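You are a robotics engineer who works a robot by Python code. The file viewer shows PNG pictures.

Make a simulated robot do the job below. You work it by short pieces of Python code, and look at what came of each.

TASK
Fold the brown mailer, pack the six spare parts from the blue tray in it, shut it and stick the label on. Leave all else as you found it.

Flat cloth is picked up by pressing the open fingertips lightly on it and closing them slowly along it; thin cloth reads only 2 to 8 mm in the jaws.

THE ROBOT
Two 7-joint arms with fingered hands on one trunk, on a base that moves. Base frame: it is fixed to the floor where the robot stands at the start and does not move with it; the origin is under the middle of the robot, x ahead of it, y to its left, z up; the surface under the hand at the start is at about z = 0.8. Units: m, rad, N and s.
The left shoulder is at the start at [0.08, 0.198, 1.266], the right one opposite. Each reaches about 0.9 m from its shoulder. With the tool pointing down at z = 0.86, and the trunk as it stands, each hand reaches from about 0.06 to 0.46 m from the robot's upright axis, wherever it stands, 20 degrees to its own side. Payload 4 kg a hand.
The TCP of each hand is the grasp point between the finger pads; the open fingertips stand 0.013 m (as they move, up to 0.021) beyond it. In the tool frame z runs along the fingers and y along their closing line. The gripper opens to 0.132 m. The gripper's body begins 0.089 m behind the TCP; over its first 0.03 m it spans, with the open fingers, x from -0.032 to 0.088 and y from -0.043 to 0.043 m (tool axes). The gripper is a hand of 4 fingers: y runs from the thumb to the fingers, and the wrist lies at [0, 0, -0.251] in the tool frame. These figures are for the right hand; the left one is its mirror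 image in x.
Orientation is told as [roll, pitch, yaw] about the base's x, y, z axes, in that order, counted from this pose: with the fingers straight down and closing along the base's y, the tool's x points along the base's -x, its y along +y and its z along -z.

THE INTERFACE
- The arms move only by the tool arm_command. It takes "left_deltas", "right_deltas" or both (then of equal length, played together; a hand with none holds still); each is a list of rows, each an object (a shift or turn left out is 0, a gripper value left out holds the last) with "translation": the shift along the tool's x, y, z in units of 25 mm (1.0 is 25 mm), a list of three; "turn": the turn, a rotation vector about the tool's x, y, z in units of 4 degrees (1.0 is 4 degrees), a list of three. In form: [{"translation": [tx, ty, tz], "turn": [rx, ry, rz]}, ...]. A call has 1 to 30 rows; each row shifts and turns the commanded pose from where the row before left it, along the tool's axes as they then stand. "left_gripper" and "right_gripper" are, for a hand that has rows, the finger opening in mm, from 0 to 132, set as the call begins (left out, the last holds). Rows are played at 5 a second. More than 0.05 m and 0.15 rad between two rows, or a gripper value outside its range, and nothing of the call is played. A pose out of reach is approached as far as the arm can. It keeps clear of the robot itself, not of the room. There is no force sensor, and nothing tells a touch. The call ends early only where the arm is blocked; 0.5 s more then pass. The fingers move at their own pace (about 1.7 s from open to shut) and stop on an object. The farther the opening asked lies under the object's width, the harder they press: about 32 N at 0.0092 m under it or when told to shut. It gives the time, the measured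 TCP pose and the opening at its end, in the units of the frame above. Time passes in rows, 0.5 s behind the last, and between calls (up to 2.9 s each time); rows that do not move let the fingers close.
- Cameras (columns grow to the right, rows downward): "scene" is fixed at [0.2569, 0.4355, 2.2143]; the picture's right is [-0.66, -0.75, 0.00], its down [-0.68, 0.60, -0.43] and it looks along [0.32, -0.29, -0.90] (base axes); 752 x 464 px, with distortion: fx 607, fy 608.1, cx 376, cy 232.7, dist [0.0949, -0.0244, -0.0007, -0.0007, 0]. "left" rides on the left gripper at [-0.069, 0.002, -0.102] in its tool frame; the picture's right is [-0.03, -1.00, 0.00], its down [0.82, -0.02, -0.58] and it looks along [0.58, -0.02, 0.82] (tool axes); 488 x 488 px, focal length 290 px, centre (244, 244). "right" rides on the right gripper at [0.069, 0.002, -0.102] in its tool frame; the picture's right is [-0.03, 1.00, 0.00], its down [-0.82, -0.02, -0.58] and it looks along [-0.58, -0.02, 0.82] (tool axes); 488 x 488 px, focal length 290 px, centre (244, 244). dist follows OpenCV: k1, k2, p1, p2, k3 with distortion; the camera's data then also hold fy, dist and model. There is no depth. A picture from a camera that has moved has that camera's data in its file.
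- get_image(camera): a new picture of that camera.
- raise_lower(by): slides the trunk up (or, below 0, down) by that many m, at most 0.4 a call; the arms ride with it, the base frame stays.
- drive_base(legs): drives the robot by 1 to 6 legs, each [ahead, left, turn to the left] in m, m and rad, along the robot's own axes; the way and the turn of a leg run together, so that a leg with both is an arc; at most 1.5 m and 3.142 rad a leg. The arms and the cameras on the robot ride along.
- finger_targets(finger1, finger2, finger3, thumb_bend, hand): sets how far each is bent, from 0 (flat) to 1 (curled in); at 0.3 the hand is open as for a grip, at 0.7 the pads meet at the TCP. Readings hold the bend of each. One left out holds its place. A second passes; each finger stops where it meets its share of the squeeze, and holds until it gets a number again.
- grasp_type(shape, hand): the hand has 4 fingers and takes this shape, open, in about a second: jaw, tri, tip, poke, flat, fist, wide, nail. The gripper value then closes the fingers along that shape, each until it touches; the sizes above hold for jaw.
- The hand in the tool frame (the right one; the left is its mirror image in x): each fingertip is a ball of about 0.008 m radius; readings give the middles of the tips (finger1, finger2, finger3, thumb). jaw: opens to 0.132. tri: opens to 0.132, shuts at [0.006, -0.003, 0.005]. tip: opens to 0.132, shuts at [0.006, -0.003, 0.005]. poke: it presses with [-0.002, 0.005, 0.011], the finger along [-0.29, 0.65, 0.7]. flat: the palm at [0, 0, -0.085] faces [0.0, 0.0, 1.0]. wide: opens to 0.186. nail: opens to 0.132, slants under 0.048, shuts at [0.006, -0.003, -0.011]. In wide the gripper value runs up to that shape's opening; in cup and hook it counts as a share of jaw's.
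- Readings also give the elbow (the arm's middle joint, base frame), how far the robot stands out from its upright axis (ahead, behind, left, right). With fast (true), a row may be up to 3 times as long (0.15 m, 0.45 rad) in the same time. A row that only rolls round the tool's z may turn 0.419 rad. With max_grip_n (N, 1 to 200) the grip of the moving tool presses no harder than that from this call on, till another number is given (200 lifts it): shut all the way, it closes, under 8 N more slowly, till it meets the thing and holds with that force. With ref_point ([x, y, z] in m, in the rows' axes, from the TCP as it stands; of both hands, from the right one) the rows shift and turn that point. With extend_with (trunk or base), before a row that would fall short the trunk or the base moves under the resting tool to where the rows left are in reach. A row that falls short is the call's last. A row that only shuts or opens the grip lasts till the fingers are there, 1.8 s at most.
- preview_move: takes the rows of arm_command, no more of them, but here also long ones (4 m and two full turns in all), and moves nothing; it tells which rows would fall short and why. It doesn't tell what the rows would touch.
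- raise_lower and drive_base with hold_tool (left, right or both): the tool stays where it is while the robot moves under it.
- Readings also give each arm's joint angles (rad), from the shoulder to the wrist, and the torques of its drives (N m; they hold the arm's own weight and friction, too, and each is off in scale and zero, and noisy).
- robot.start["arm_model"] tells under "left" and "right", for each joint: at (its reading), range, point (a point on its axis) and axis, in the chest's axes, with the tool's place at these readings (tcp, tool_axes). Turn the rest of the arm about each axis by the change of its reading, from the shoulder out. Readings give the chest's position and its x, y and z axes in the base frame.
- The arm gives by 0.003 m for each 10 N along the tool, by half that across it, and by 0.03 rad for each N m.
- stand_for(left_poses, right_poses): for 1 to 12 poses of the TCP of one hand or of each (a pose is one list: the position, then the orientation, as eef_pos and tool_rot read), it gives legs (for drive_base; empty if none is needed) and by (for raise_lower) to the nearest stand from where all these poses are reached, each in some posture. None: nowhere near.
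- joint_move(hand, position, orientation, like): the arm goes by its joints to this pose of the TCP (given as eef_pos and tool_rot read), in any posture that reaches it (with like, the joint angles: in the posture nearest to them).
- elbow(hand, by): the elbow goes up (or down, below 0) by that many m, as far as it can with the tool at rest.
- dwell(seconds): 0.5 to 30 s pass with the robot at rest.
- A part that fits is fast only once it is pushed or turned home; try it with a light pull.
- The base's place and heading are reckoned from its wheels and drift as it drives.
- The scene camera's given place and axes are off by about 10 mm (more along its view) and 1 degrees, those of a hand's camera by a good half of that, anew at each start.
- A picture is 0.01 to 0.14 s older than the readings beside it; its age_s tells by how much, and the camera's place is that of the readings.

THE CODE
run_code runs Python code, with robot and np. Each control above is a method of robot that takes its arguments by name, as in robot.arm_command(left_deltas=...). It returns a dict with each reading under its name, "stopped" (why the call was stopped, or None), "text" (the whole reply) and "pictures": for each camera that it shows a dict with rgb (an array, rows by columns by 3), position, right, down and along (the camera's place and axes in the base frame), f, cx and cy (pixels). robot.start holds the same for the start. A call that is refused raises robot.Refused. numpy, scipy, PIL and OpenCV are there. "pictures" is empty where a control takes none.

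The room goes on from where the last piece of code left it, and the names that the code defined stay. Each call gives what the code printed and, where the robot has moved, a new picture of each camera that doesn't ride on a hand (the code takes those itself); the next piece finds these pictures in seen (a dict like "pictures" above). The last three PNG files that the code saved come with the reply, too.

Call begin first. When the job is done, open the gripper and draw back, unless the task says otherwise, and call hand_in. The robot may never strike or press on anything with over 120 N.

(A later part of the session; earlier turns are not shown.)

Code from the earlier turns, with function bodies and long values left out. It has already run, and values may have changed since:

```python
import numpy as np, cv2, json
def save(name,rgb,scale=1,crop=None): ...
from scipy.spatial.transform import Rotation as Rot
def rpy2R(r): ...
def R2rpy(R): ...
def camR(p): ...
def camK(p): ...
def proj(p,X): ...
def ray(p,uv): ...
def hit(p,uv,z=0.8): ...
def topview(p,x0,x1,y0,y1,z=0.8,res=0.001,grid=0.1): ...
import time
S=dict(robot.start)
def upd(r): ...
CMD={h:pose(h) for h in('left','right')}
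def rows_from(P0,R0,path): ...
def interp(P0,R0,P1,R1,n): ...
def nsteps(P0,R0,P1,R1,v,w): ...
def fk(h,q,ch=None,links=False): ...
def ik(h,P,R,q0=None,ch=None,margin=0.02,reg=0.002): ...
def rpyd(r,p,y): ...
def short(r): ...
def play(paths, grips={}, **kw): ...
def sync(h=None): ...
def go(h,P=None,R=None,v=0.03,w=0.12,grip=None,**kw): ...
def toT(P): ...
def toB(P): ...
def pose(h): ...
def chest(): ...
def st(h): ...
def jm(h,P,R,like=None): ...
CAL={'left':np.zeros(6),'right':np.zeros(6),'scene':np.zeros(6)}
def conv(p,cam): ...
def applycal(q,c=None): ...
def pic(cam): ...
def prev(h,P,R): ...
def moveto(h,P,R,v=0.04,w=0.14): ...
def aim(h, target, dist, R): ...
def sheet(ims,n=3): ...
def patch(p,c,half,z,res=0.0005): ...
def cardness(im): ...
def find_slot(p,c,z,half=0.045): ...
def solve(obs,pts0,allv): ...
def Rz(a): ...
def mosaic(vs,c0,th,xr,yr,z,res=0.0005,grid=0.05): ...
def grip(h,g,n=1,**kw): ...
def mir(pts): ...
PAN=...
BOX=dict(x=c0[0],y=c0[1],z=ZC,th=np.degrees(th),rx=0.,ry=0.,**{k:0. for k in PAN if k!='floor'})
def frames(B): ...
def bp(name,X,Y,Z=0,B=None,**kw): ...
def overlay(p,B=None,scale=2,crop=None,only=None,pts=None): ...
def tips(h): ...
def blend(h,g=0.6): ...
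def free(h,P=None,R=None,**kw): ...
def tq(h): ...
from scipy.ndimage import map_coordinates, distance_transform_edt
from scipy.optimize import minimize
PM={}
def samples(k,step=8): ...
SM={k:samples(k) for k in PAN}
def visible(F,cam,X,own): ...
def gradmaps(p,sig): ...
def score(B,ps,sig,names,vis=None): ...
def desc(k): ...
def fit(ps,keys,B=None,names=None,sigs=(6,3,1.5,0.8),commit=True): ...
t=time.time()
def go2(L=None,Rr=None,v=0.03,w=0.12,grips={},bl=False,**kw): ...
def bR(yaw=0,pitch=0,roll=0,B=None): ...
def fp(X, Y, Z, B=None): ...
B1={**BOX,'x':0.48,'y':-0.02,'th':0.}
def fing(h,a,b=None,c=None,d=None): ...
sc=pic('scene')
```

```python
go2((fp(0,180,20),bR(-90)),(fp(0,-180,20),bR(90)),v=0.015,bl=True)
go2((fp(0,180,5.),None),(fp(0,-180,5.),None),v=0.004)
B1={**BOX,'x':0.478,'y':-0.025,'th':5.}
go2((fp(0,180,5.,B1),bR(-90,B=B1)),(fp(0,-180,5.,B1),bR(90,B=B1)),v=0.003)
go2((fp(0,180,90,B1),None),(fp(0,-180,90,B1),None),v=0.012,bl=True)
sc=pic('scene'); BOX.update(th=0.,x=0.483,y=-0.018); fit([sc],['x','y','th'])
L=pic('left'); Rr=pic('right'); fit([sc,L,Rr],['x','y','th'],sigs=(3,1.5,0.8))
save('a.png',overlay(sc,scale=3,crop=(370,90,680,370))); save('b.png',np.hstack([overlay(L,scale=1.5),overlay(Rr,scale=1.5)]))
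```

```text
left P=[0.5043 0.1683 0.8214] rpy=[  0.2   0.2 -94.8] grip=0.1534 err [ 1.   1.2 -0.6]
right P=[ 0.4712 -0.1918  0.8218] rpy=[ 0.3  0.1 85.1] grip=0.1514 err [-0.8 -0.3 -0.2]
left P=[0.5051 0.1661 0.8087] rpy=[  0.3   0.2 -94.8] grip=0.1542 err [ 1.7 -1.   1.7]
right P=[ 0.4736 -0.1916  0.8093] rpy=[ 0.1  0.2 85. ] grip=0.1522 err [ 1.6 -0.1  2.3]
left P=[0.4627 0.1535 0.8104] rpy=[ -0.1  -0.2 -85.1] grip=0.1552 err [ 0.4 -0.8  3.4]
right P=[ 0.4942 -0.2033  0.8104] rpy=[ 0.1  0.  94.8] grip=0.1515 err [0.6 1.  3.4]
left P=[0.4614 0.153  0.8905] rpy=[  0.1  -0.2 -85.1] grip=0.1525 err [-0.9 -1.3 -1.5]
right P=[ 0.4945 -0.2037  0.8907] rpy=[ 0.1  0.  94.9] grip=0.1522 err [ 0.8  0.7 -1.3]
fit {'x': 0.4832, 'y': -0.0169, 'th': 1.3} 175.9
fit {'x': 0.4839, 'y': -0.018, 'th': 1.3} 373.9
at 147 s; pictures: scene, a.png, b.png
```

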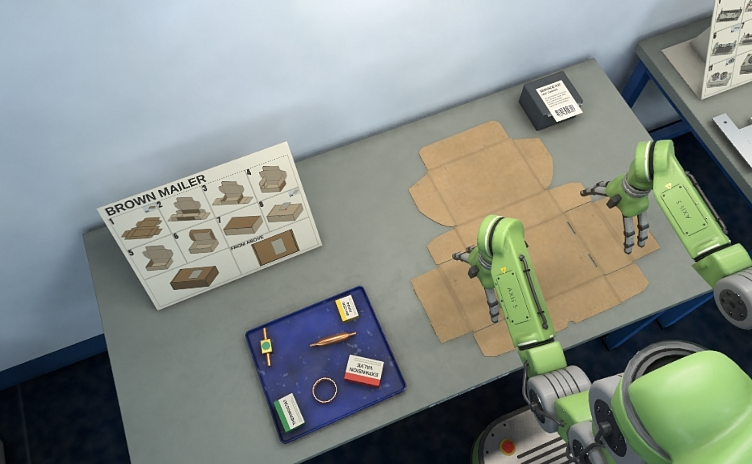

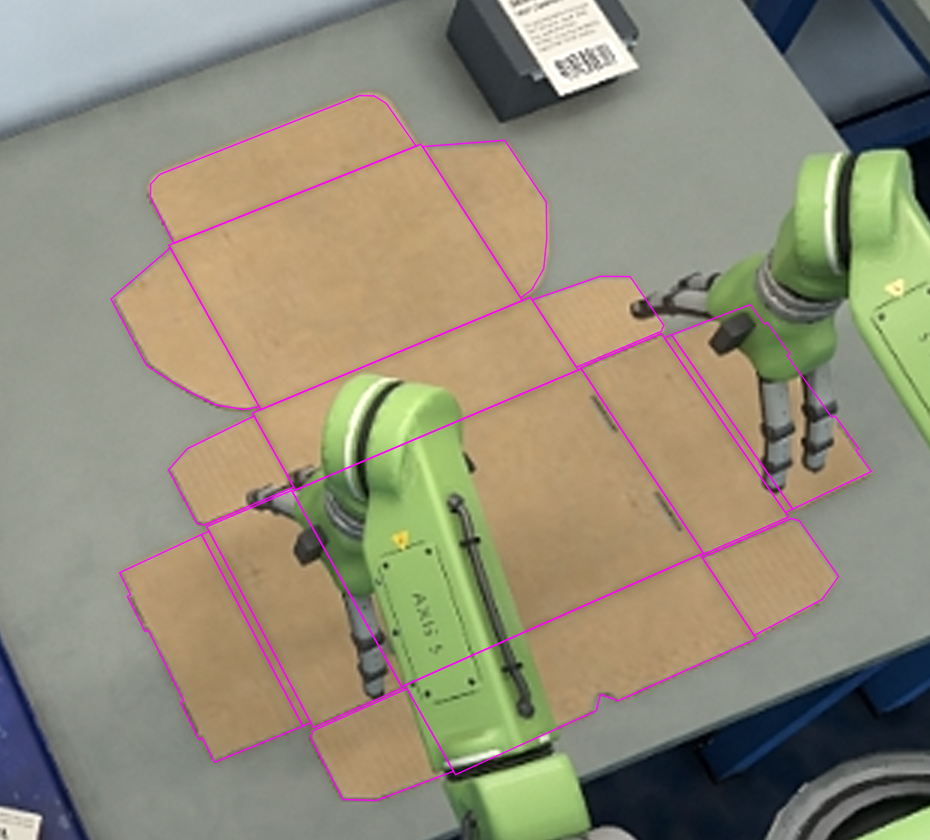

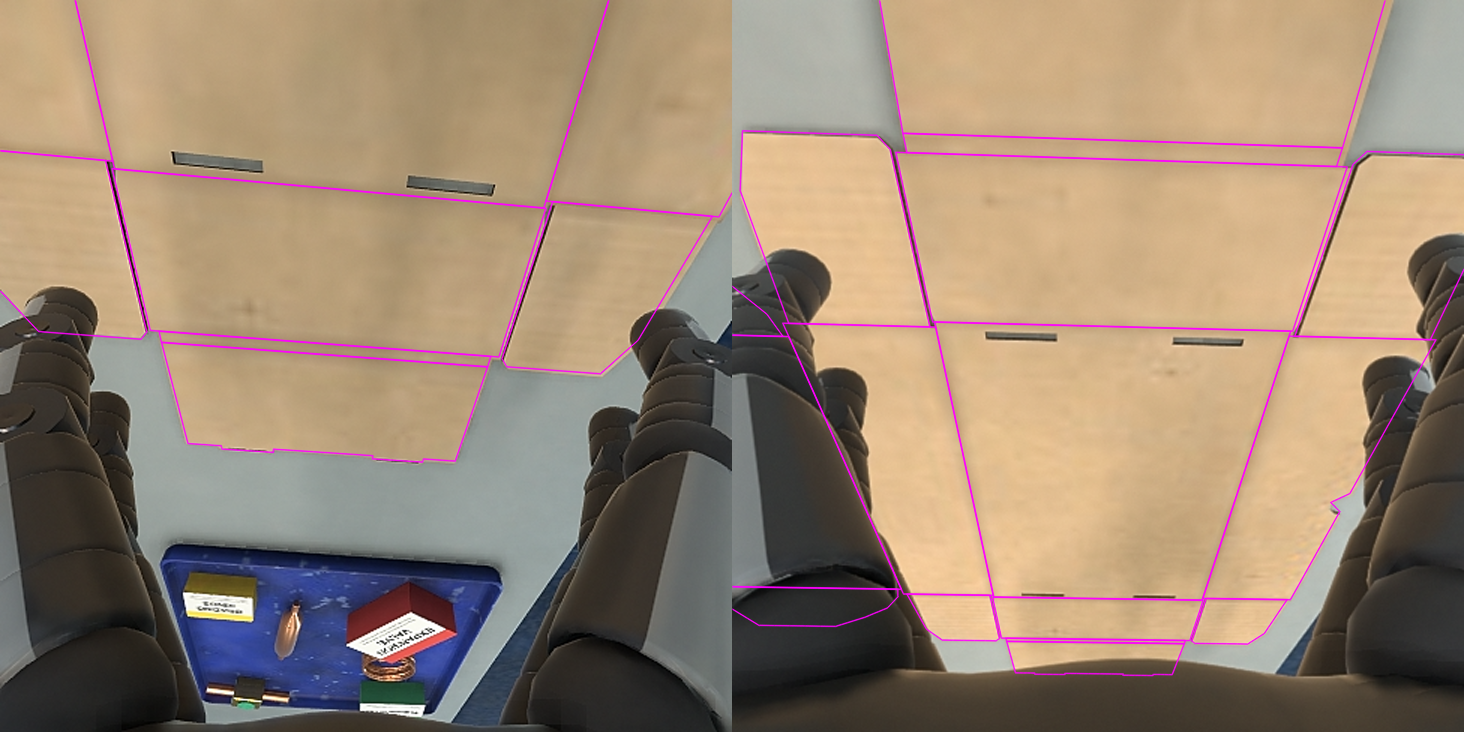

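```python
upd(robot.grasp_type(shape='nail',hand='right')); grip('right',30,6); print(S['right_bend'],S['right_fingertips'])
upd(robot.finger_targets(finger3=0.0,thumb_bend=0.0,hand='right')); upd(robot.dwell(seconds=1.0)); print(S['right_bend'],S['right_fingertips'])
upd(robot.grasp_type(shape='jaw',hand='left'))
go2((fp(30,85,60),bR(15)),(fp(-170,-70,60),bR(90)),grips={'left':30},bl=True)
print(S['left_joint angles'],S['right_joint angles'])
L=pic('left'); Rr=pic('right')
save('b.png',np.hstack([overlay(L,scale=1.5),overlay(Rr,scale=1.5,pts=tips('right'))]))
```

```text
[0.66, 0.66, 0.66, 0.5] [[0.0183, 0.0229, -0.0105], [-0.0183, 0.0226, -0.011], [-0.018, -0.0232, -0.0111], [0.0187, -0.0227, -0.0108]]
[0.66, 0.66, 0.25, 0.29] [[0.0183, 0.0229, -0.0105], [-0.0183, 0.0226, -0.011], [-0.0179, -0.0796, -0.0019], [0.0189, -0.0978, -0.0101]]
left P=[0.5136 0.0686 0.865 ] rpy=[ 0.2  0.  16.2] grip=0.0300 err [1.7 0.9 3. ]
right P=[ 0.3144 -0.0929  0.8622] rpy=[ 0.   0.3 91.4] grip=0.1058 err [-1.1 -1.1  0.2]
[-0.288, 0.058, 0.618, 0.949, 0.653, -1.99, 2.798] [-0.435, -0.796, 1.002, 1.403, 2.492, 1.967, -0.236]
at 158 s; pictures: scene, b.png
```

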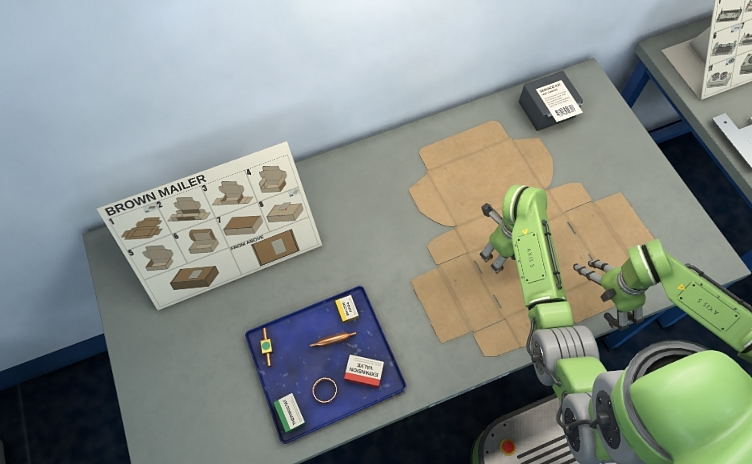

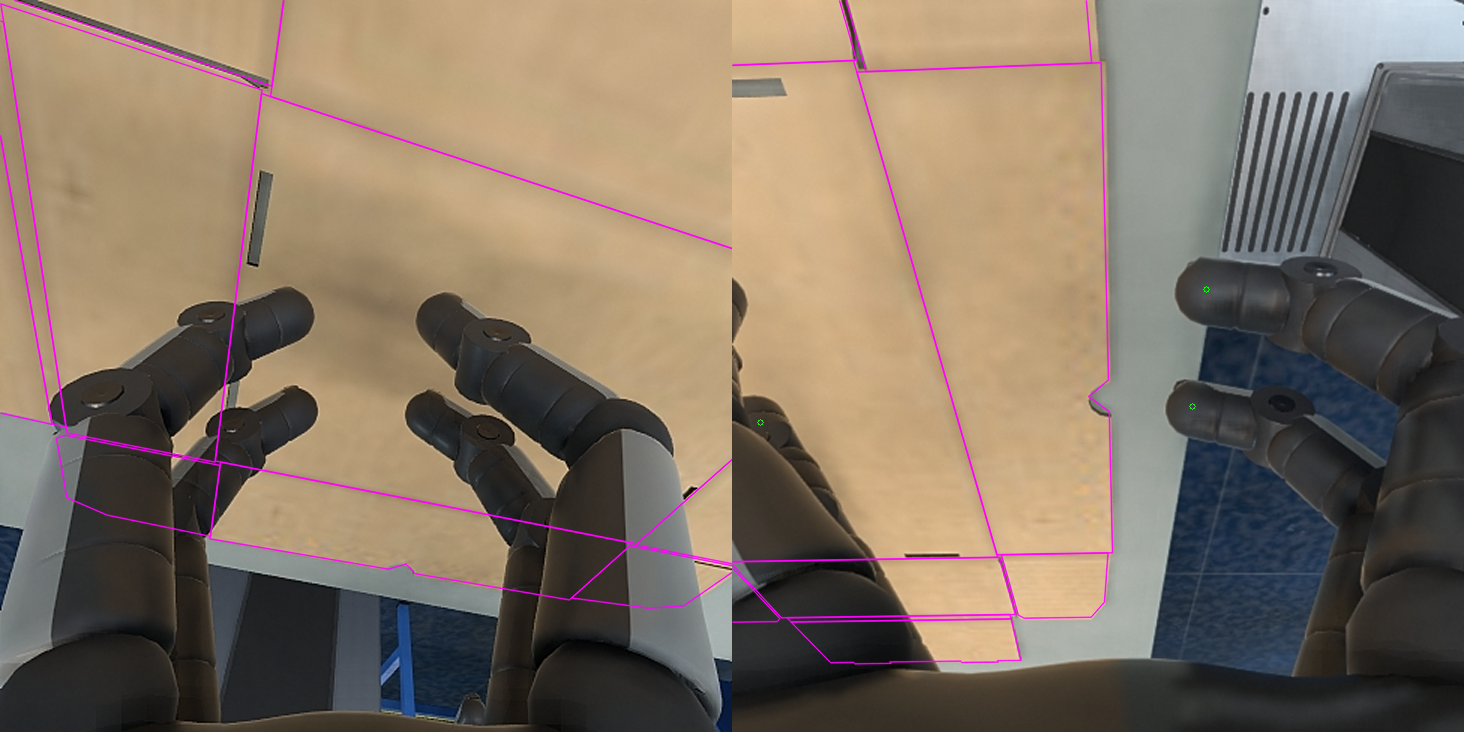

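```python
upd(robot.dwell(seconds=1.5)); print(S['right_bend'],S['right_fingertips'])
def Ry(a): return Rot.from_euler('y',a,degrees=True).as_matrix()
def Rx(a): return Rot.from_euler('x',a,degrees=True).as_matrix()
def Rzd(a): return Rot.from_euler('z',a,degrees=True).as_matrix()
def Bz(): return Rzd(BOX['th'])
def at(W,R,pc): return np.array(W)-R@np.array(pc)
def near(h,idx=(0,1)): return np.array(S[h+'_fingertips'])[list(idx)].mean(0)
pc=near('right'); Rn=Bz()@Ry(-7)@rpyd(0,0,90)
go2((fp(30,85,24),None),(at(fp(-184,-70,18),Rn,pc),Rn),v=0.015,bl=True); print(tq('left'),tq('right'))
go2((fp(30,85,12.5),None),(at(fp(-184,-70,11),Rn,pc),Rn),v=0.004); print(tq('left'),tq('right'),tips('right'))
for z in(9,7.5,6):
    go('right',at(fp(-184,-70,z),Rn,pc),Rn); print(tq('right'),tips('right')[:2,2])
Rr=pic('right'); save('b.png',overlay(Rr,scale=2,pts=tips('right')))
```

```text
[0.66, 0.66, 0.0, 0.29] [[0.0183, 0.0229, -0.0105], [-0.0183, 0.0226, -0.011], [-0.0186, -0.1031, -0.0131], [0.0189, -0.0978, -0.0101]]
left P=[0.5128 0.0681 0.8249] rpy=[ 0.3  0.  16.1] grip=0.0300 err [ 0.9  0.4 -1.1]
right P=[ 0.3281 -0.0917  0.8111] rpy=[-6.9 -0.1 91.4] grip=0.1058 err [ 2.7 -0.1 -1. ]
[-0.16 16.01 10.4   5.68  0.08  0.03 -0.02] [-1.1   1.43  8.61  5.13  0.22 -0.32  0.06]
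left P=[0.5132 0.0662 0.8175] rpy=[ 0.2  0.  16.1] grip=0.0299 err [ 1.3 -1.4  3. ]
right P=[ 0.3233 -0.0909  0.8055] rpy=[-7.  -0.1 91.4] grip=0.1058 err [-2.1  0.7  0.4]
[ 0.18 15.73  8.6   4.41  0.05  0.09 -0.03] [-0.35  2.05  8.57  5.3   0.11 -0.22 -0.08] [[ 0.2998 -0.1099  0.8131]
 [ 0.2991 -0.0733  0.8137]
 [ 0.4236 -0.0699  0.8311]
 [ 0.4196 -0.1075  0.8274]]
right P=[ 0.3259 -0.0918  0.8023] rpy=[-7.  -0.1 91.4] grip=0.1058 err [ 0.5 -0.1 -0.8]
[-0.46  1.89  8.95  5.01  0.27 -0.29 -0.07] [0.8099 0.8105]
right P=[ 0.3246 -0.093   0.8016] rpy=[-7.  -0.1 91.4] grip=0.1058 err [-0.8 -1.3 -0. ]
[-1.51  1.55  7.97  4.75  0.03 -0.21  0.  ] [0.8092 0.8098]
right P=[ 0.3231 -0.0922  0.8002] rpy=[-7.  -0.1 91.4] grip=0.1058 err [-2.3 -0.5  0.1]
[-1.23  1.34  8.76  5.29  0.14 -0.26  0.01] [0.8078 0.8084]
at 164 s; pictures: scene, b.png
```

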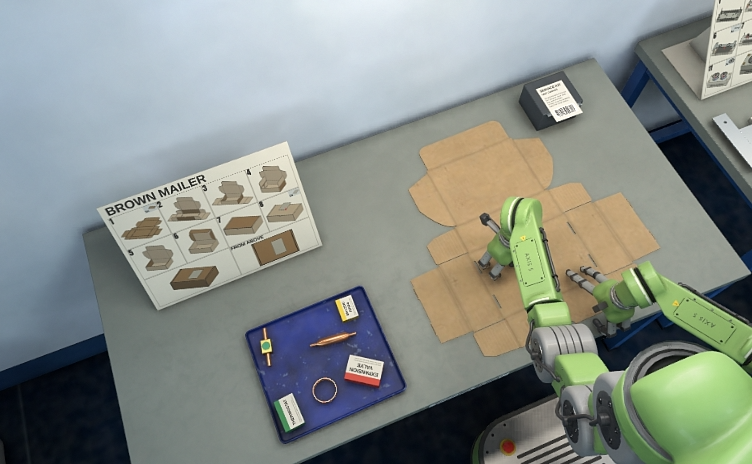

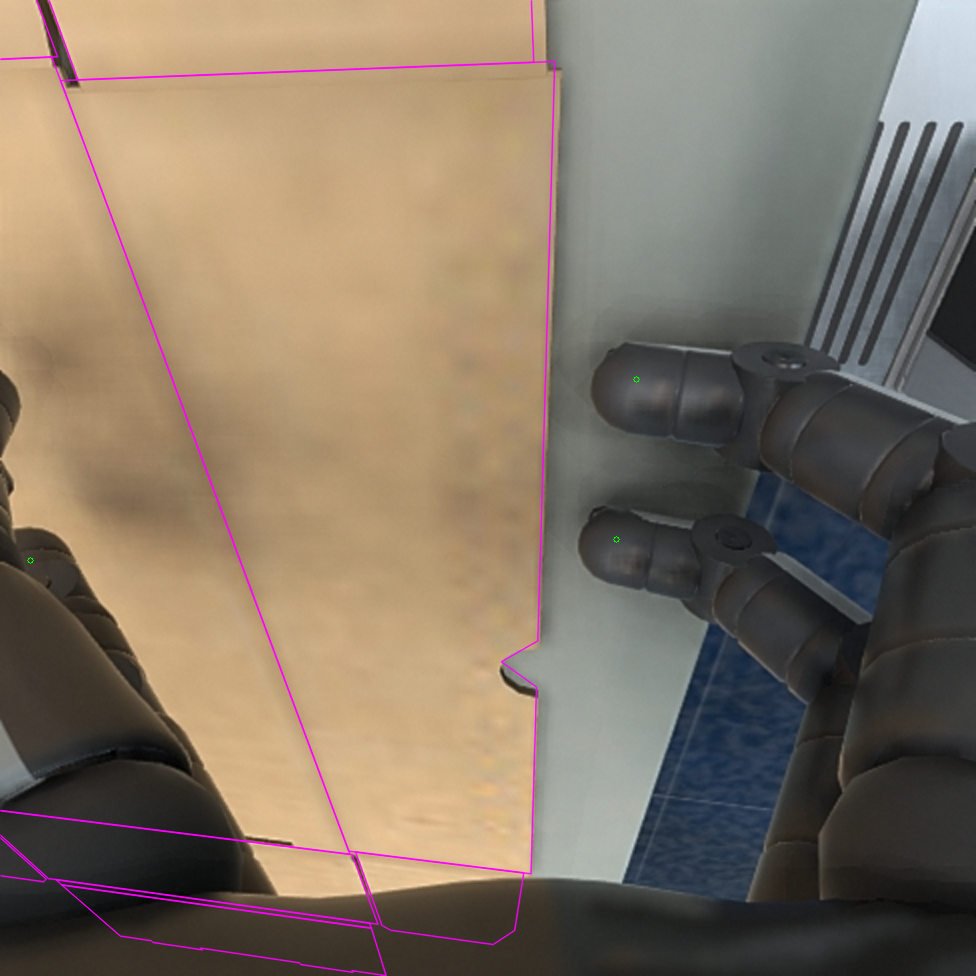

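```python
for z in(4.5,3,1.5):
    go('right',at(fp(-184,-70,z),Rn,pc),Rn); print(tq('right'),tips('right')[:2,2],S['right_fingertips'][:2])
Rr=pic('right'); save('b.png',overlay(Rr,scale=2,pts=tips('right')))
```

```text
right P=[ 0.3252 -0.0909  0.8   ] rpy=[-7.  -0.1 91.4] grip=0.1057 err [-0.2  0.7  1.4]
[-0.78  1.53  8.27  4.32  0.31 -0.18 -0.05] [0.8076 0.8082] [[0.0183, 0.0229, -0.0105], [-0.0183, 0.0226, -0.011]]
right P=[ 0.3246 -0.0905  0.7989] rpy=[-6.9 -0.1 91.4] grip=0.1055 err [-0.8  1.1  1.8]
[-1.23  0.73  7.91  4.37  0.36 -0.19  0.  ] [0.8081 0.8078] [[0.0179, 0.0211, -0.0118], [-0.0181, 0.0229, -0.0117]]
right P=[ 0.3245 -0.0905  0.7986] rpy=[-7.  -0.1 91.1] grip=0.1052 err [-0.9  1.1  3. ]
[-0.97  0.92  6.28  4.08  0.13 -0.7   0.07] [0.8077 0.8074] [[0.0179, 0.0211, -0.0118], [-0.0181, 0.0229, -0.0117]]
at 166 s; pictures: scene, b.png
```

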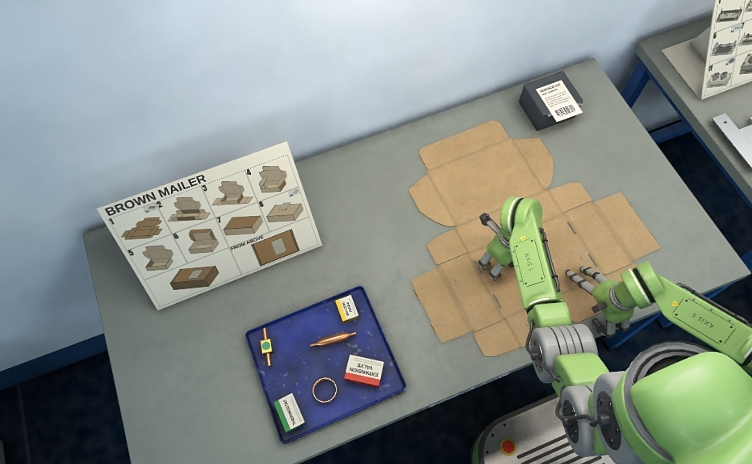

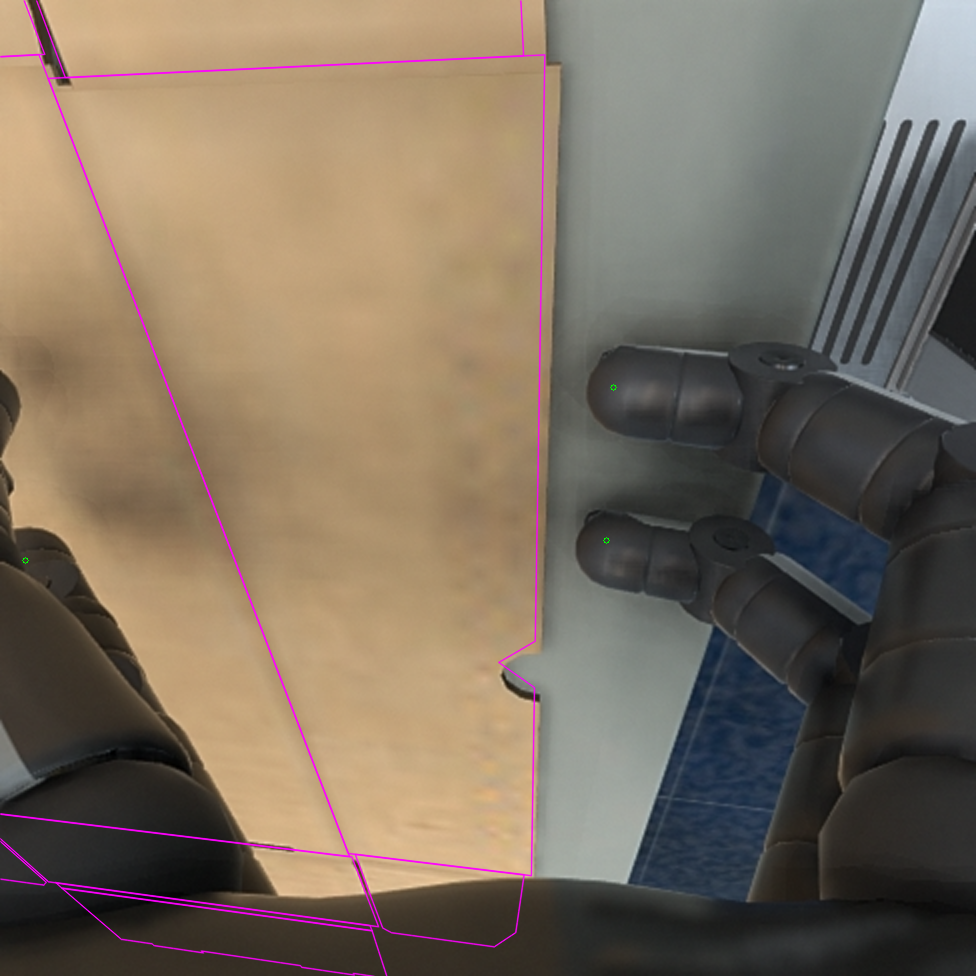

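```python
ims=[]
for X in(-178,-175,-172,-169,-166,-163):
    go('right',at(fp(X,-70,2.5),Rn,pc),Rn,v=0.002); print(tq('right'),tips('right')[:2,2],S['right_fingertips'][:2])
    ims.append(pic('right')['rgb'][100:400,150:450])
save('b.png',sheet(ims),1.5)
```

```text
right P=[ 0.3298 -0.0919  0.7984] rpy=[-6.9  0.  91. ] grip=0.1058 err [-1.6 -0.4  1.8]
[-0.34  1.76  7.18  4.31 -0.13 -0.57 -0.01] [0.8073 0.8073] [[0.0176, 0.0228, -0.0117], [-0.0178, 0.0229, -0.0117]]
right P=[ 0.3326 -0.0908  0.7983] rpy=[-6.9  0.  91. ] grip=0.1059 err [-1.8  0.7  1.7]
[-0.5   1.79  7.46  3.99 -0.17 -0.67 -0.03] [0.8072 0.8072] [[0.0176, 0.0228, -0.0117], [-0.0178, 0.0229, -0.0117]]
right P=[ 0.335  -0.0908  0.8003] rpy=[-6.8  0.  91. ] grip=0.1062 err [-2.4  0.6  3.7]
[-0.45  2.62  8.41  4.32 -0.19 -0.98  0.  ] [0.8087 0.8083] [[0.0182, 0.0234, -0.0113], [-0.0189, 0.0232, -0.0108]]
right P=[ 0.3367 -0.0901  0.7993] rpy=[-6.8  0.  91. ] grip=0.1069 err [-3.7  1.2  2.7]
[-0.96  3.54  8.66  4.19 -0.28 -1.16  0.09] [0.8076 0.8071] [[0.018, 0.0239, -0.0112], [-0.0185, 0.0239, -0.0107]]
right P=[ 0.3394 -0.0905  0.7988] rpy=[-6.8 -0.1 91.1] grip=0.1068 err [-4.   0.8  2.2]
[-0.54  3.5   8.2   4.56 -0.12 -1.2   0.  ] [0.8071 0.8066] [[0.018, 0.0239, -0.0112], [-0.0185, 0.0239, -0.0107]]
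right P=[ 0.3432 -0.091   0.8002] rpy=[-6.8 -0.1 91. ] grip=0.1071 err [-3.2  0.1  3.6]
[-0.34  3.16  8.65  4.29 -0.38 -1.28  0.07] [0.8085 0.8082] [[0.018, 0.0239, -0.0112], [-0.0185, 0.0255, -0.0111]]
at 171 s; pictures: scene, b.png
```

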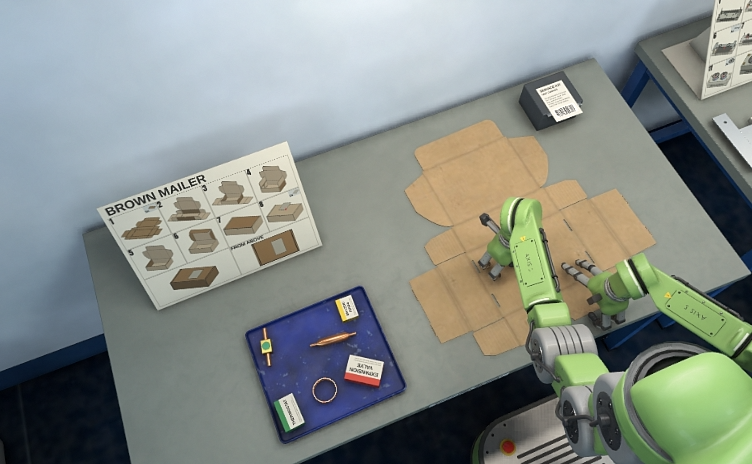

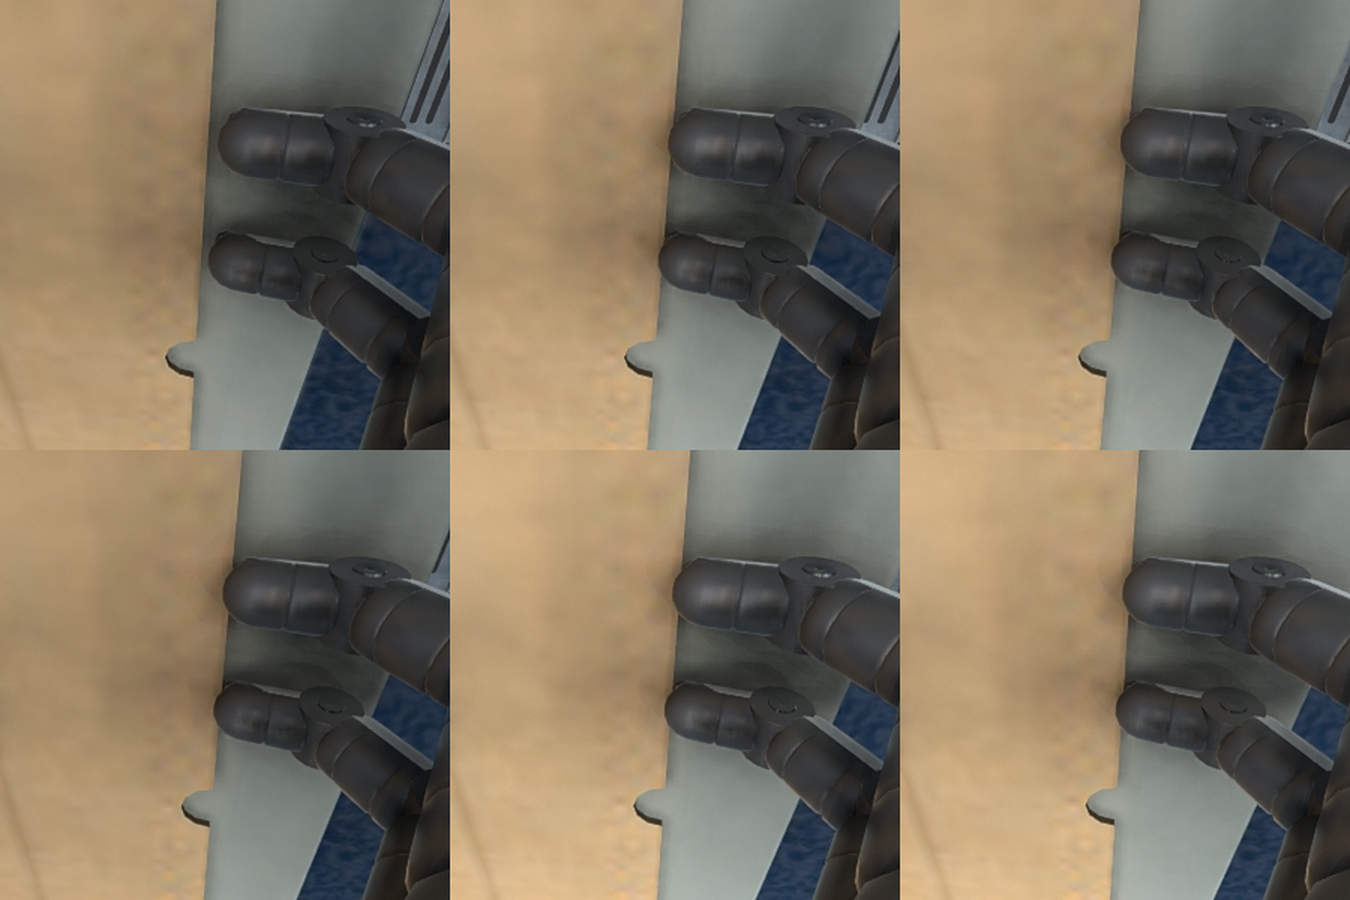

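```python
ims=[]
for X,z in((-162.5,7),(-162,11),(-161,16)):
    go('right',at(fp(X,-70,z),Rn,pc),Rn,v=0.002); print(tq('right'),tips('right')[:2,2],S['right_fingertips'][:2])
    ims.append(pic('right')['rgb'])
save('b.png',sheet(ims),1.0)
```

```text
right P=[ 0.345  -0.0906  0.8018] rpy=[-7.1  0.1 91.1] grip=0.1067 err [-1.9  0.5  0.7]
[-0.53  4.26 10.66  5.87  0.11 -0.55  0.03] [0.8086 0.809 ] [[0.0184, 0.0242, -0.0098], [-0.0175, 0.0253, -0.0104]]
right P=[ 0.3466 -0.0905  0.8056] rpy=[-7.   0.1 91.1] grip=0.1062 err [-0.8  0.7  0.5]
[-0.73  2.19  8.89  5.23  0.14 -0.26  0.  ] [0.8139 0.813 ] [[0.0184, 0.023, -0.0112], [-0.017, 0.0245, -0.0105]]
right P=[ 0.3454 -0.0903  0.8093] rpy=[-7.   0.1 91.1] grip=0.1061 err [-3.   0.8 -0.8]
[-1.05  2.04  9.62  5.38  0.11 -0.26  0.03] [0.8176 0.8167] [[0.0184, 0.023, -0.0112], [-0.017, 0.0245, -0.0105]]
at 175 s; pictures: scene, b.png
```

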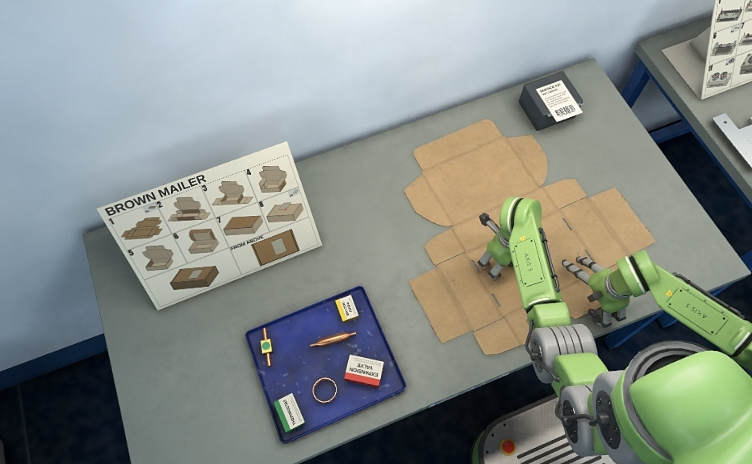

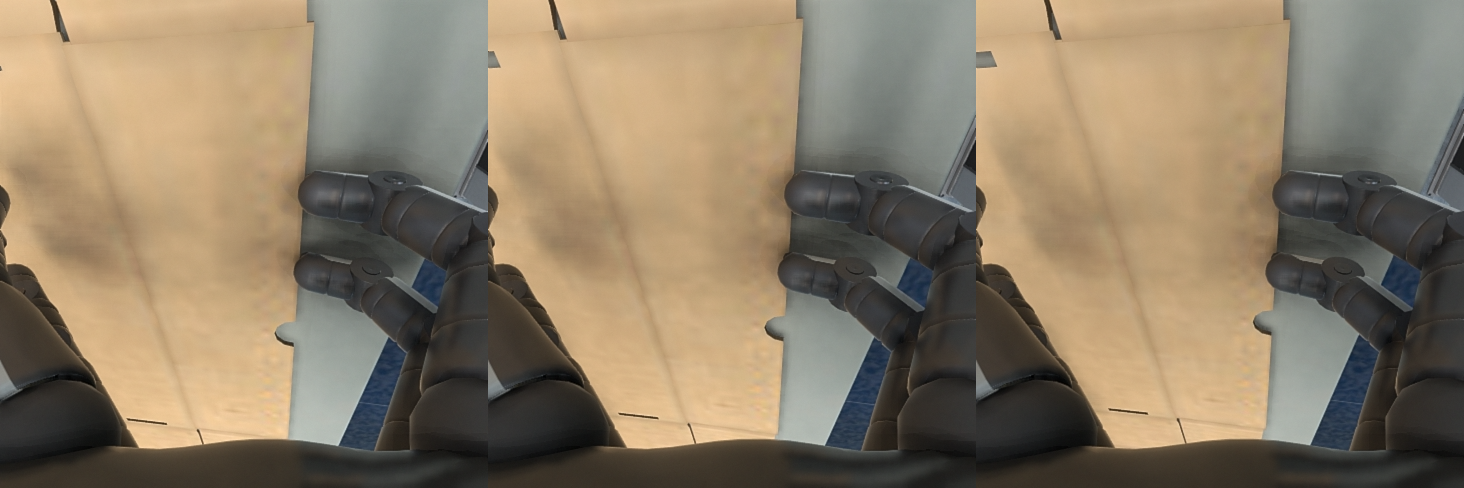

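```python
go2((CMD['left'][0]+[0,0,0.06],None),(CMD['right'][0]+[0,0,0.07],None),v=0.015,bl=True)
upd(robot.grasp_type(shape='jaw',hand='right')); upd(robot.grasp_type(shape='jaw',hand='left'))
go2((fp(0,180,90),bR(-90)),(fp(0,-180,90),bR(90)),bl=True)
fing('left',0.2); fing('right',0.2)
sc=pic('scene'); L=pic('left'); Rr=pic('right'); fit([sc],['x','y','th']); fit([sc,L,Rr],['x','y','th'],sigs=(3,1.5,0.8))
go2((fp(0,180,20),bR(-90)),(fp(0,-180,20),bR(90)),v=0.015,bl=True)
go2((fp(0,180,3.5),None),(fp(0,-180,3.5),None),v=0.004); print(tq('left'),tq('right'))
B1={**BOX,'x':BOX['x']-0.10,'th':-1.}
go2((fp(0,180,3.5,B1),bR(-90,B=B1)),(fp(0,-180,3.5,B1),bR(90,B=B1)),v=0.005)
go2((fp(0,180,90,B1),None),(fp(0,-180,90,B1),None),v=0.012,bl=True)
sc=pic('scene')
best=max(((score({**BOX,'x':x,'th':t_},[sc],3,list(PAN))[0],x,t_) for x in np.arange(0.38,0.49,0.01) for t_ in(-2,0,2,4)))
BOX.update(x=best[1],th=float(best[2])); fit([sc],['x','y','th'])
save('a.png',overlay(sc,scale=3,crop=(370,90,680,400)))
```

```text
left P=[0.5111 0.0668 0.8737] rpy=[ 0.3  0.  16.1] grip=0.0310 err [-0.8 -0.9 -0.8]
right P=[ 0.3479 -0.0908  0.8805] rpy=[-7.   0.1 91.1] grip=0.1061 err [-0.5  0.3  0.4]
left P=[0.479  0.1621 0.8917] rpy=[ -0.1  -0.4 -88.5] grip=0.1321 err [-0.7  0.2 -0.3]
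right P=[ 0.4868 -0.199   0.8911] rpy=[ 0.1  0.2 91.3] grip=0.1315 err [-1.2 -1.1 -0.9]
fit {'x': 0.4935, 'y': -0.0173, 'th': 2.8} 173.7
fit {'x': 0.4892, 'y': -0.0153, 'th': 2.7} 356.0
left P=[0.4821 0.164  0.8218] rpy=[ -0.2  -0.2 -87. ] grip=0.1537 err [ 1.2 -0.5 -0.2]
right P=[ 0.498  -0.1933  0.8232] rpy=[ 0.1 -0.1 92.8] grip=0.1532 err [0.4 1.8 1.2]
left P=[0.4804 0.1649 0.8099] rpy=[  0.1  -0.1 -87. ] grip=0.1553 err [-0.5  0.4  4.4]
right P=[ 0.4982 -0.1953  0.8101] rpy=[-0.1 -0.1 92.9] grip=0.1547 err [ 0.6 -0.2  4.6]
[ 0.62 10.09  7.18  4.12 -0.09  0.13 -0.06] [-0.25  6.5   8.38  2.46  0.05 -0.23 -0.01]
left P=[0.3962 0.1657 0.8098] rpy=[  0.3   0.  -90.8] grip=0.1570 err [3.9 1.  4.3]
right P=[ 0.3878 -0.1958  0.8098] rpy=[ 0.2 -0.3 89. ] grip=0.1638 err [ 1.7 -0.5  4.3]
left P=[0.3912 0.1662 0.8916] rpy=[  0.2  -0.1 -90.8] grip=0.1587 err [-1.2  1.6 -0.4]
right P=[ 0.3865 -0.1963  0.8914] rpy=[-0.2  0.1 88.9] grip=0.1629 err [ 0.4 -1.1 -0.6]
fit {'x': 0.4382, 'y': -0.0153, 'th': 3.0} 176.5
at 194 s; pictures: scene, a.png
```

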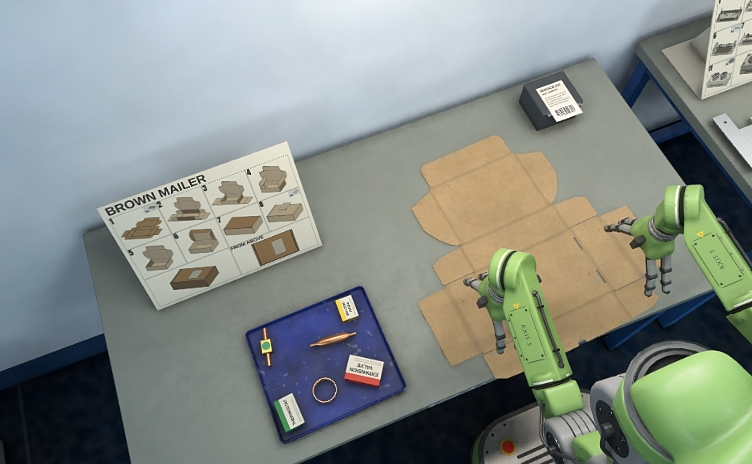

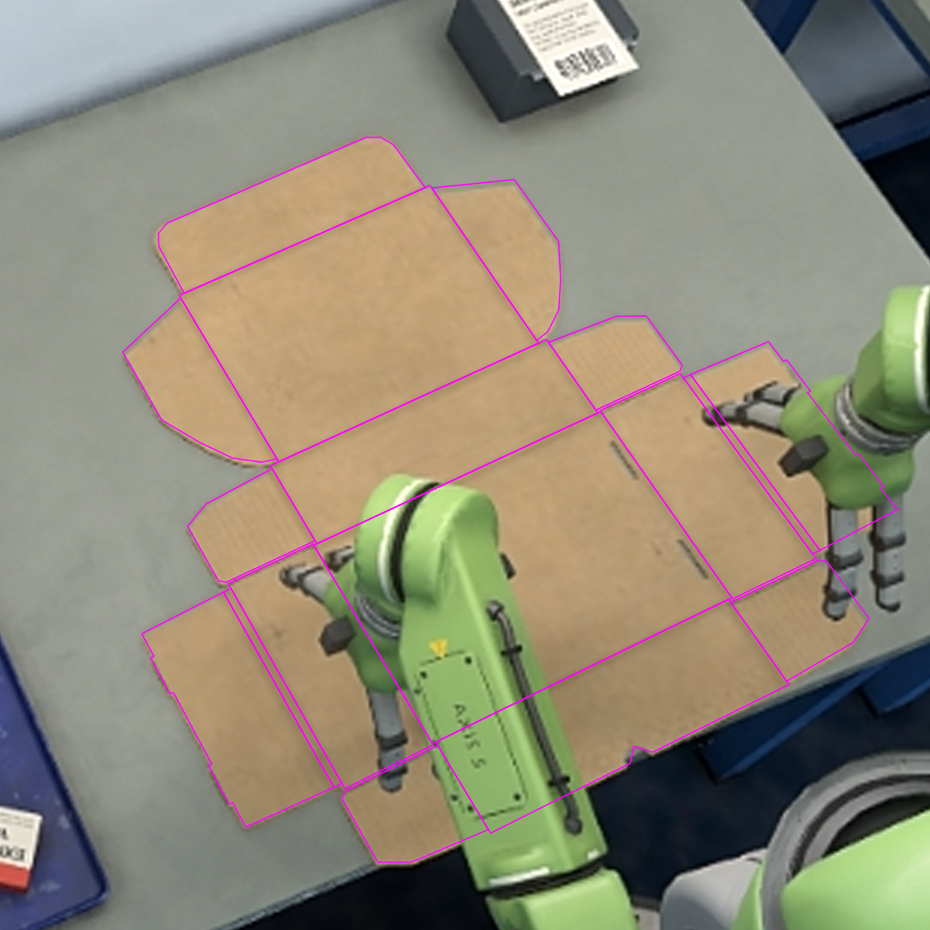

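```python
r=upd(robot.drive_base(legs=[[-0.11,0,0]])); sync(); print(S['robot x, y, heading'],toT(S['robot x, y, heading'][:2]+[0]),st('left'),st('right'))
go2((fp(0,180,120),bR(-90)),(fp(0,-180,120),bR(90)),bl=True)
sc=pic('scene'); L=pic('left'); Rr=pic('right')
for p_ in(sc,L,Rr): fit([p_],['x','y','th'],sigs=(3,1.5,0.8),commit=False)
save('b.png',np.hstack([overlay(L,scale=1.5),overlay(Rr,scale=1.5)]))
```

```text
[-0.115, -0.0232, -0.342] [-0.1093 -0.0037  0.    ] left P=[0.28   0.1653 0.8931] rpy=[  0.3  -0.1 -91. ] grip=0.1587 right P=[ 0.2725 -0.1977  0.8938] rpy=[-0.3 -0.1 88.7] grip=0.1629
left P=[0.4318 0.1649 0.9196] rpy=[ -0.5   0.1 -87.3] grip=0.1587 err [ 3.1  0.4 -2.4]
right P=[ 0.4519 -0.1937  0.9196] rpy=[ 0.2  0.2 93.1] grip=0.1629 err [ 4.2  1.3 -2.4]
fit {'x': 0.4382, 'y': -0.0154, 'th': 3.0} 184.2
fit {'x': 0.4331, 'y': -0.0153, 'th': 2.6} 66.4
fit {'x': 0.4318, 'y': -0.0152, 'th': 3.0} 148.9
at 198 s; pictures: scene, b.png
```

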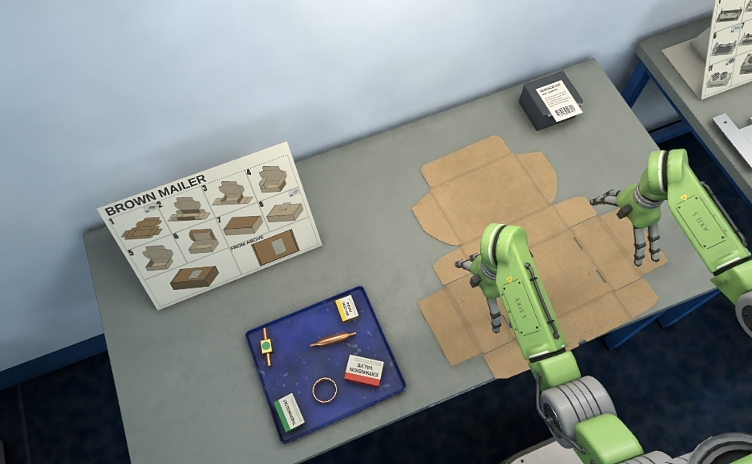

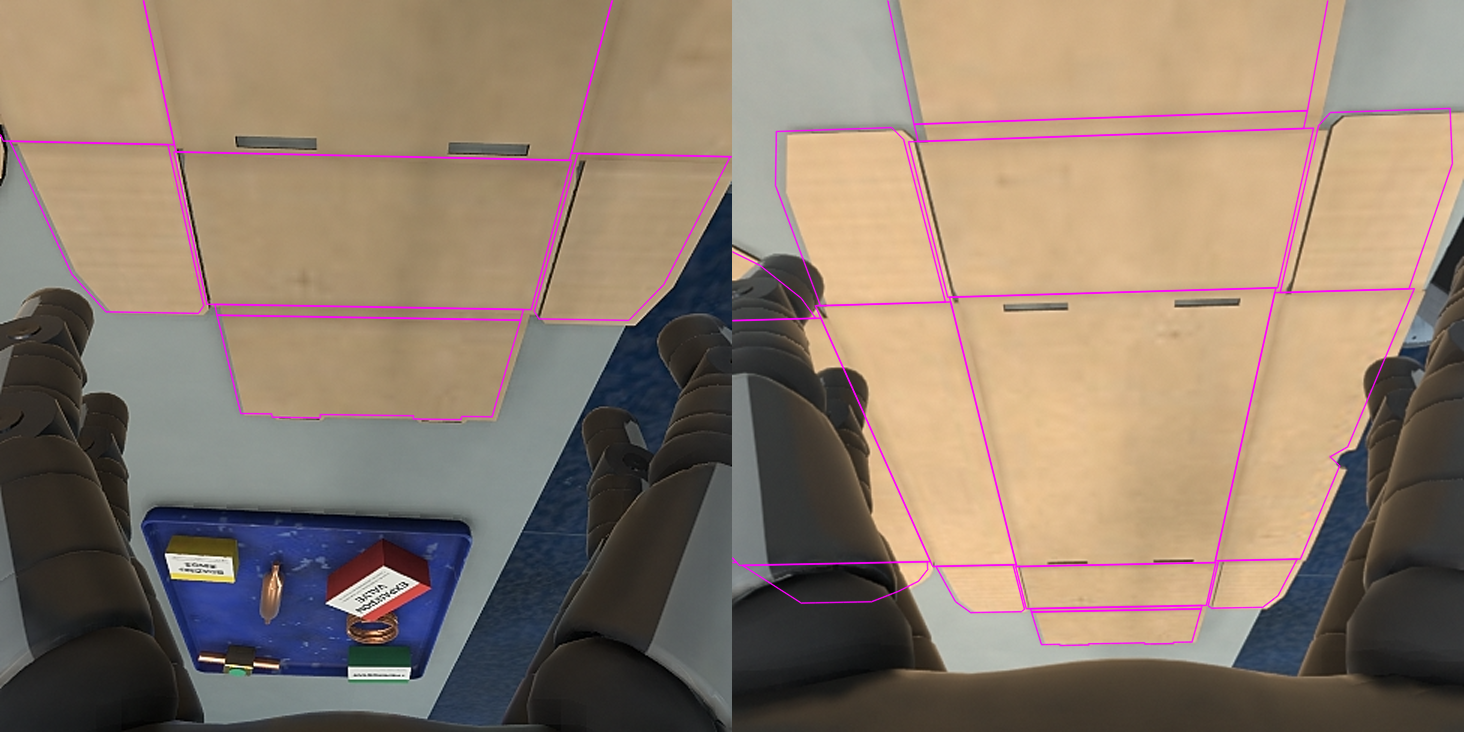

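```python
def shift_scene(p,Bs,Bh):
    a=Rzd(Bh['th']-Bs['th']); ps=np.array([Bs['x'],Bs['y'],0]); ph=np.array([Bh['x'],Bh['y'],0])
    pos=a@(p['position']-ps)+ph; R=a@camR(p)
    CAL['scene']=np.r_[p['R0'].T@(pos-p['pos0']),Rot.from_matrix(p['R0'].T@R).as_rotvec()]
    return applycal(p)
Bs=fit([sc],['x','y','th'],sigs=(3,1.5,0.8),commit=False); Bh=fit([L,Rr],['x','y','th'],sigs=(3,1.5,0.8))
sc=shift_scene(sc,Bs,Bh)
print('table edge',hit(Rr,np.array([[1455-732,250],[1240-732,655]])/1.5,0.799),hit(L,np.array([[620,340],[435,710]])/1.5,0.799))
def drag(dx,dth=0,dy=0,X=20,z=4.5):
    go2((fp(X,180,20),bR(-90)),(fp(X,-180,20),bR(90)),v=0.02,bl=True)
    go2((fp(X,180,z),None),(fp(X,-180,z),None),v=0.004)
    B1={**BOX,'x':BOX['x']+dx,'y':BOX['y']+dy,'th':BOX['th']+dth}
    go2((fp(X,180,z,B1),bR(-90,B=B1)),(fp(X,-180,z,B1),bR(90,B=B1)),v=0.006)
    go2((fp(X,180,60,B1),None),(fp(X,-180,60,B1),None),v=0.015,bl=True)
    sc=pic('scene')
    best=max(((score({**BOX,'x':x,'th':t_},[sc],3,list(PAN))[0],x,t_) for x in np.linspace(BOX['x'],B1['x'],10) for t_ in BOX['th']+np.array([-3,0,3])))
    BOX.update(x=best[1],th=float(best[2])); fit([sc],['x','y','th']); return sc
sc=drag(-0.075,-4,X=50)
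sc=drag(-0.075,-2*BOX['th'],X=50)
save('a.png',overlay(sc,scale=3,crop=(370,130,700,430)))
```

```text
fit {'x': 0.4382, 'y': -0.0154, 'th': 3.0} 184.2
fit {'x': 0.4335, 'y': -0.015, 'th': 2.7} 213.1
table edge [[ 0.2606 -0.1803  0.799 ]
 [ 0.2707  0.3225  0.799 ]] [[0.2714 0.2152 0.799 ]
 [0.2783 0.8623 0.799 ]]
left P=[0.4755 0.1659 0.8217] rpy=[  0.1   0.2 -87.2] grip=0.1587 err [ 0.5 -1.2 -0.3]
right P=[ 0.4945 -0.1927  0.8203] rpy=[ 0.1 -0.1 92.6] grip=0.1629 err [ 2.6 -0.2 -1.7]
left P=[0.4763 0.1664 0.8091] rpy=[  0.2   0.2 -87.2] grip=0.1592 err [ 1.3 -0.8  2.6]
right P=[ 0.4922 -0.1935  0.8098] rpy=[-0.3 -0.2 92.6] grip=0.1630 err [ 0.3 -1.1  3.3]
left P=[0.4143 0.1647 0.8091] rpy=[  0.4   0.1 -91. ] grip=0.1587 err [1.7 1.  2.6]
right P=[ 0.4056 -0.1975  0.8104] rpy=[ 0.5 -0.5 89.1] grip=0.1644 err [ 1.2 -1.3  3.9]
left P=[0.4099 0.1627 0.8611] rpy=[  0.3   0.  -91. ] grip=0.1586 err [-2.7 -1.1 -0.9]
right P=[ 0.4032 -0.197   0.8627] rpy=[ 0.2 -0.1 88.8] grip=0.1643 err [-1.2 -0.9  0.7]
fit {'x': 0.388, 'y': -0.0143, 'th': 1.7} 181.1
left P=[0.4322 0.167  0.8216] rpy=[ -0.3  -0.1 -88.4] grip=0.1586 err [-0.4 -0.1 -0.4]
right P=[ 0.4436 -0.1918  0.8232] rpy=[ 0.2 -0.1 91.9] grip=0.1643 err [0.3 1.  1.2]
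left P=[0.4345 0.1677 0.8099] rpy=[  0.2  -0.2 -88.4] grip=0.1586 err [1.9 0.6 3.4]
right P=[ 0.4461 -0.1929  0.8097] rpy=[ 0.5 -0.1 92. ] grip=0.1644 err [ 2.8 -0.2  3.2]
left P=[0.37   0.1641 0.8094] rpy=[  0.    0.1 -91.6] grip=0.1598 err [ 1.7 -0.   2.9]
right P=[ 0.3609 -0.1962  0.8098] rpy=[ 0.3 -0.3 88.2] grip=0.1643 err [ 3.3 -0.4  3.3]
left P=[0.3688 0.1641 0.8623] rpy=[ -0.1   0.  -91.6] grip=0.1594 err [0.5 0.  0.3]
right P=[ 0.3577 -0.1949  0.8613] rpy=[-0.1 -0.2 88.2] grip=0.1641 err [ 0.1  0.8 -0.7]
fit {'x': 0.3392, 'y': -0.0127, 'th': 0.2} 181.8
at 214 s; pictures: scene, a.png
```

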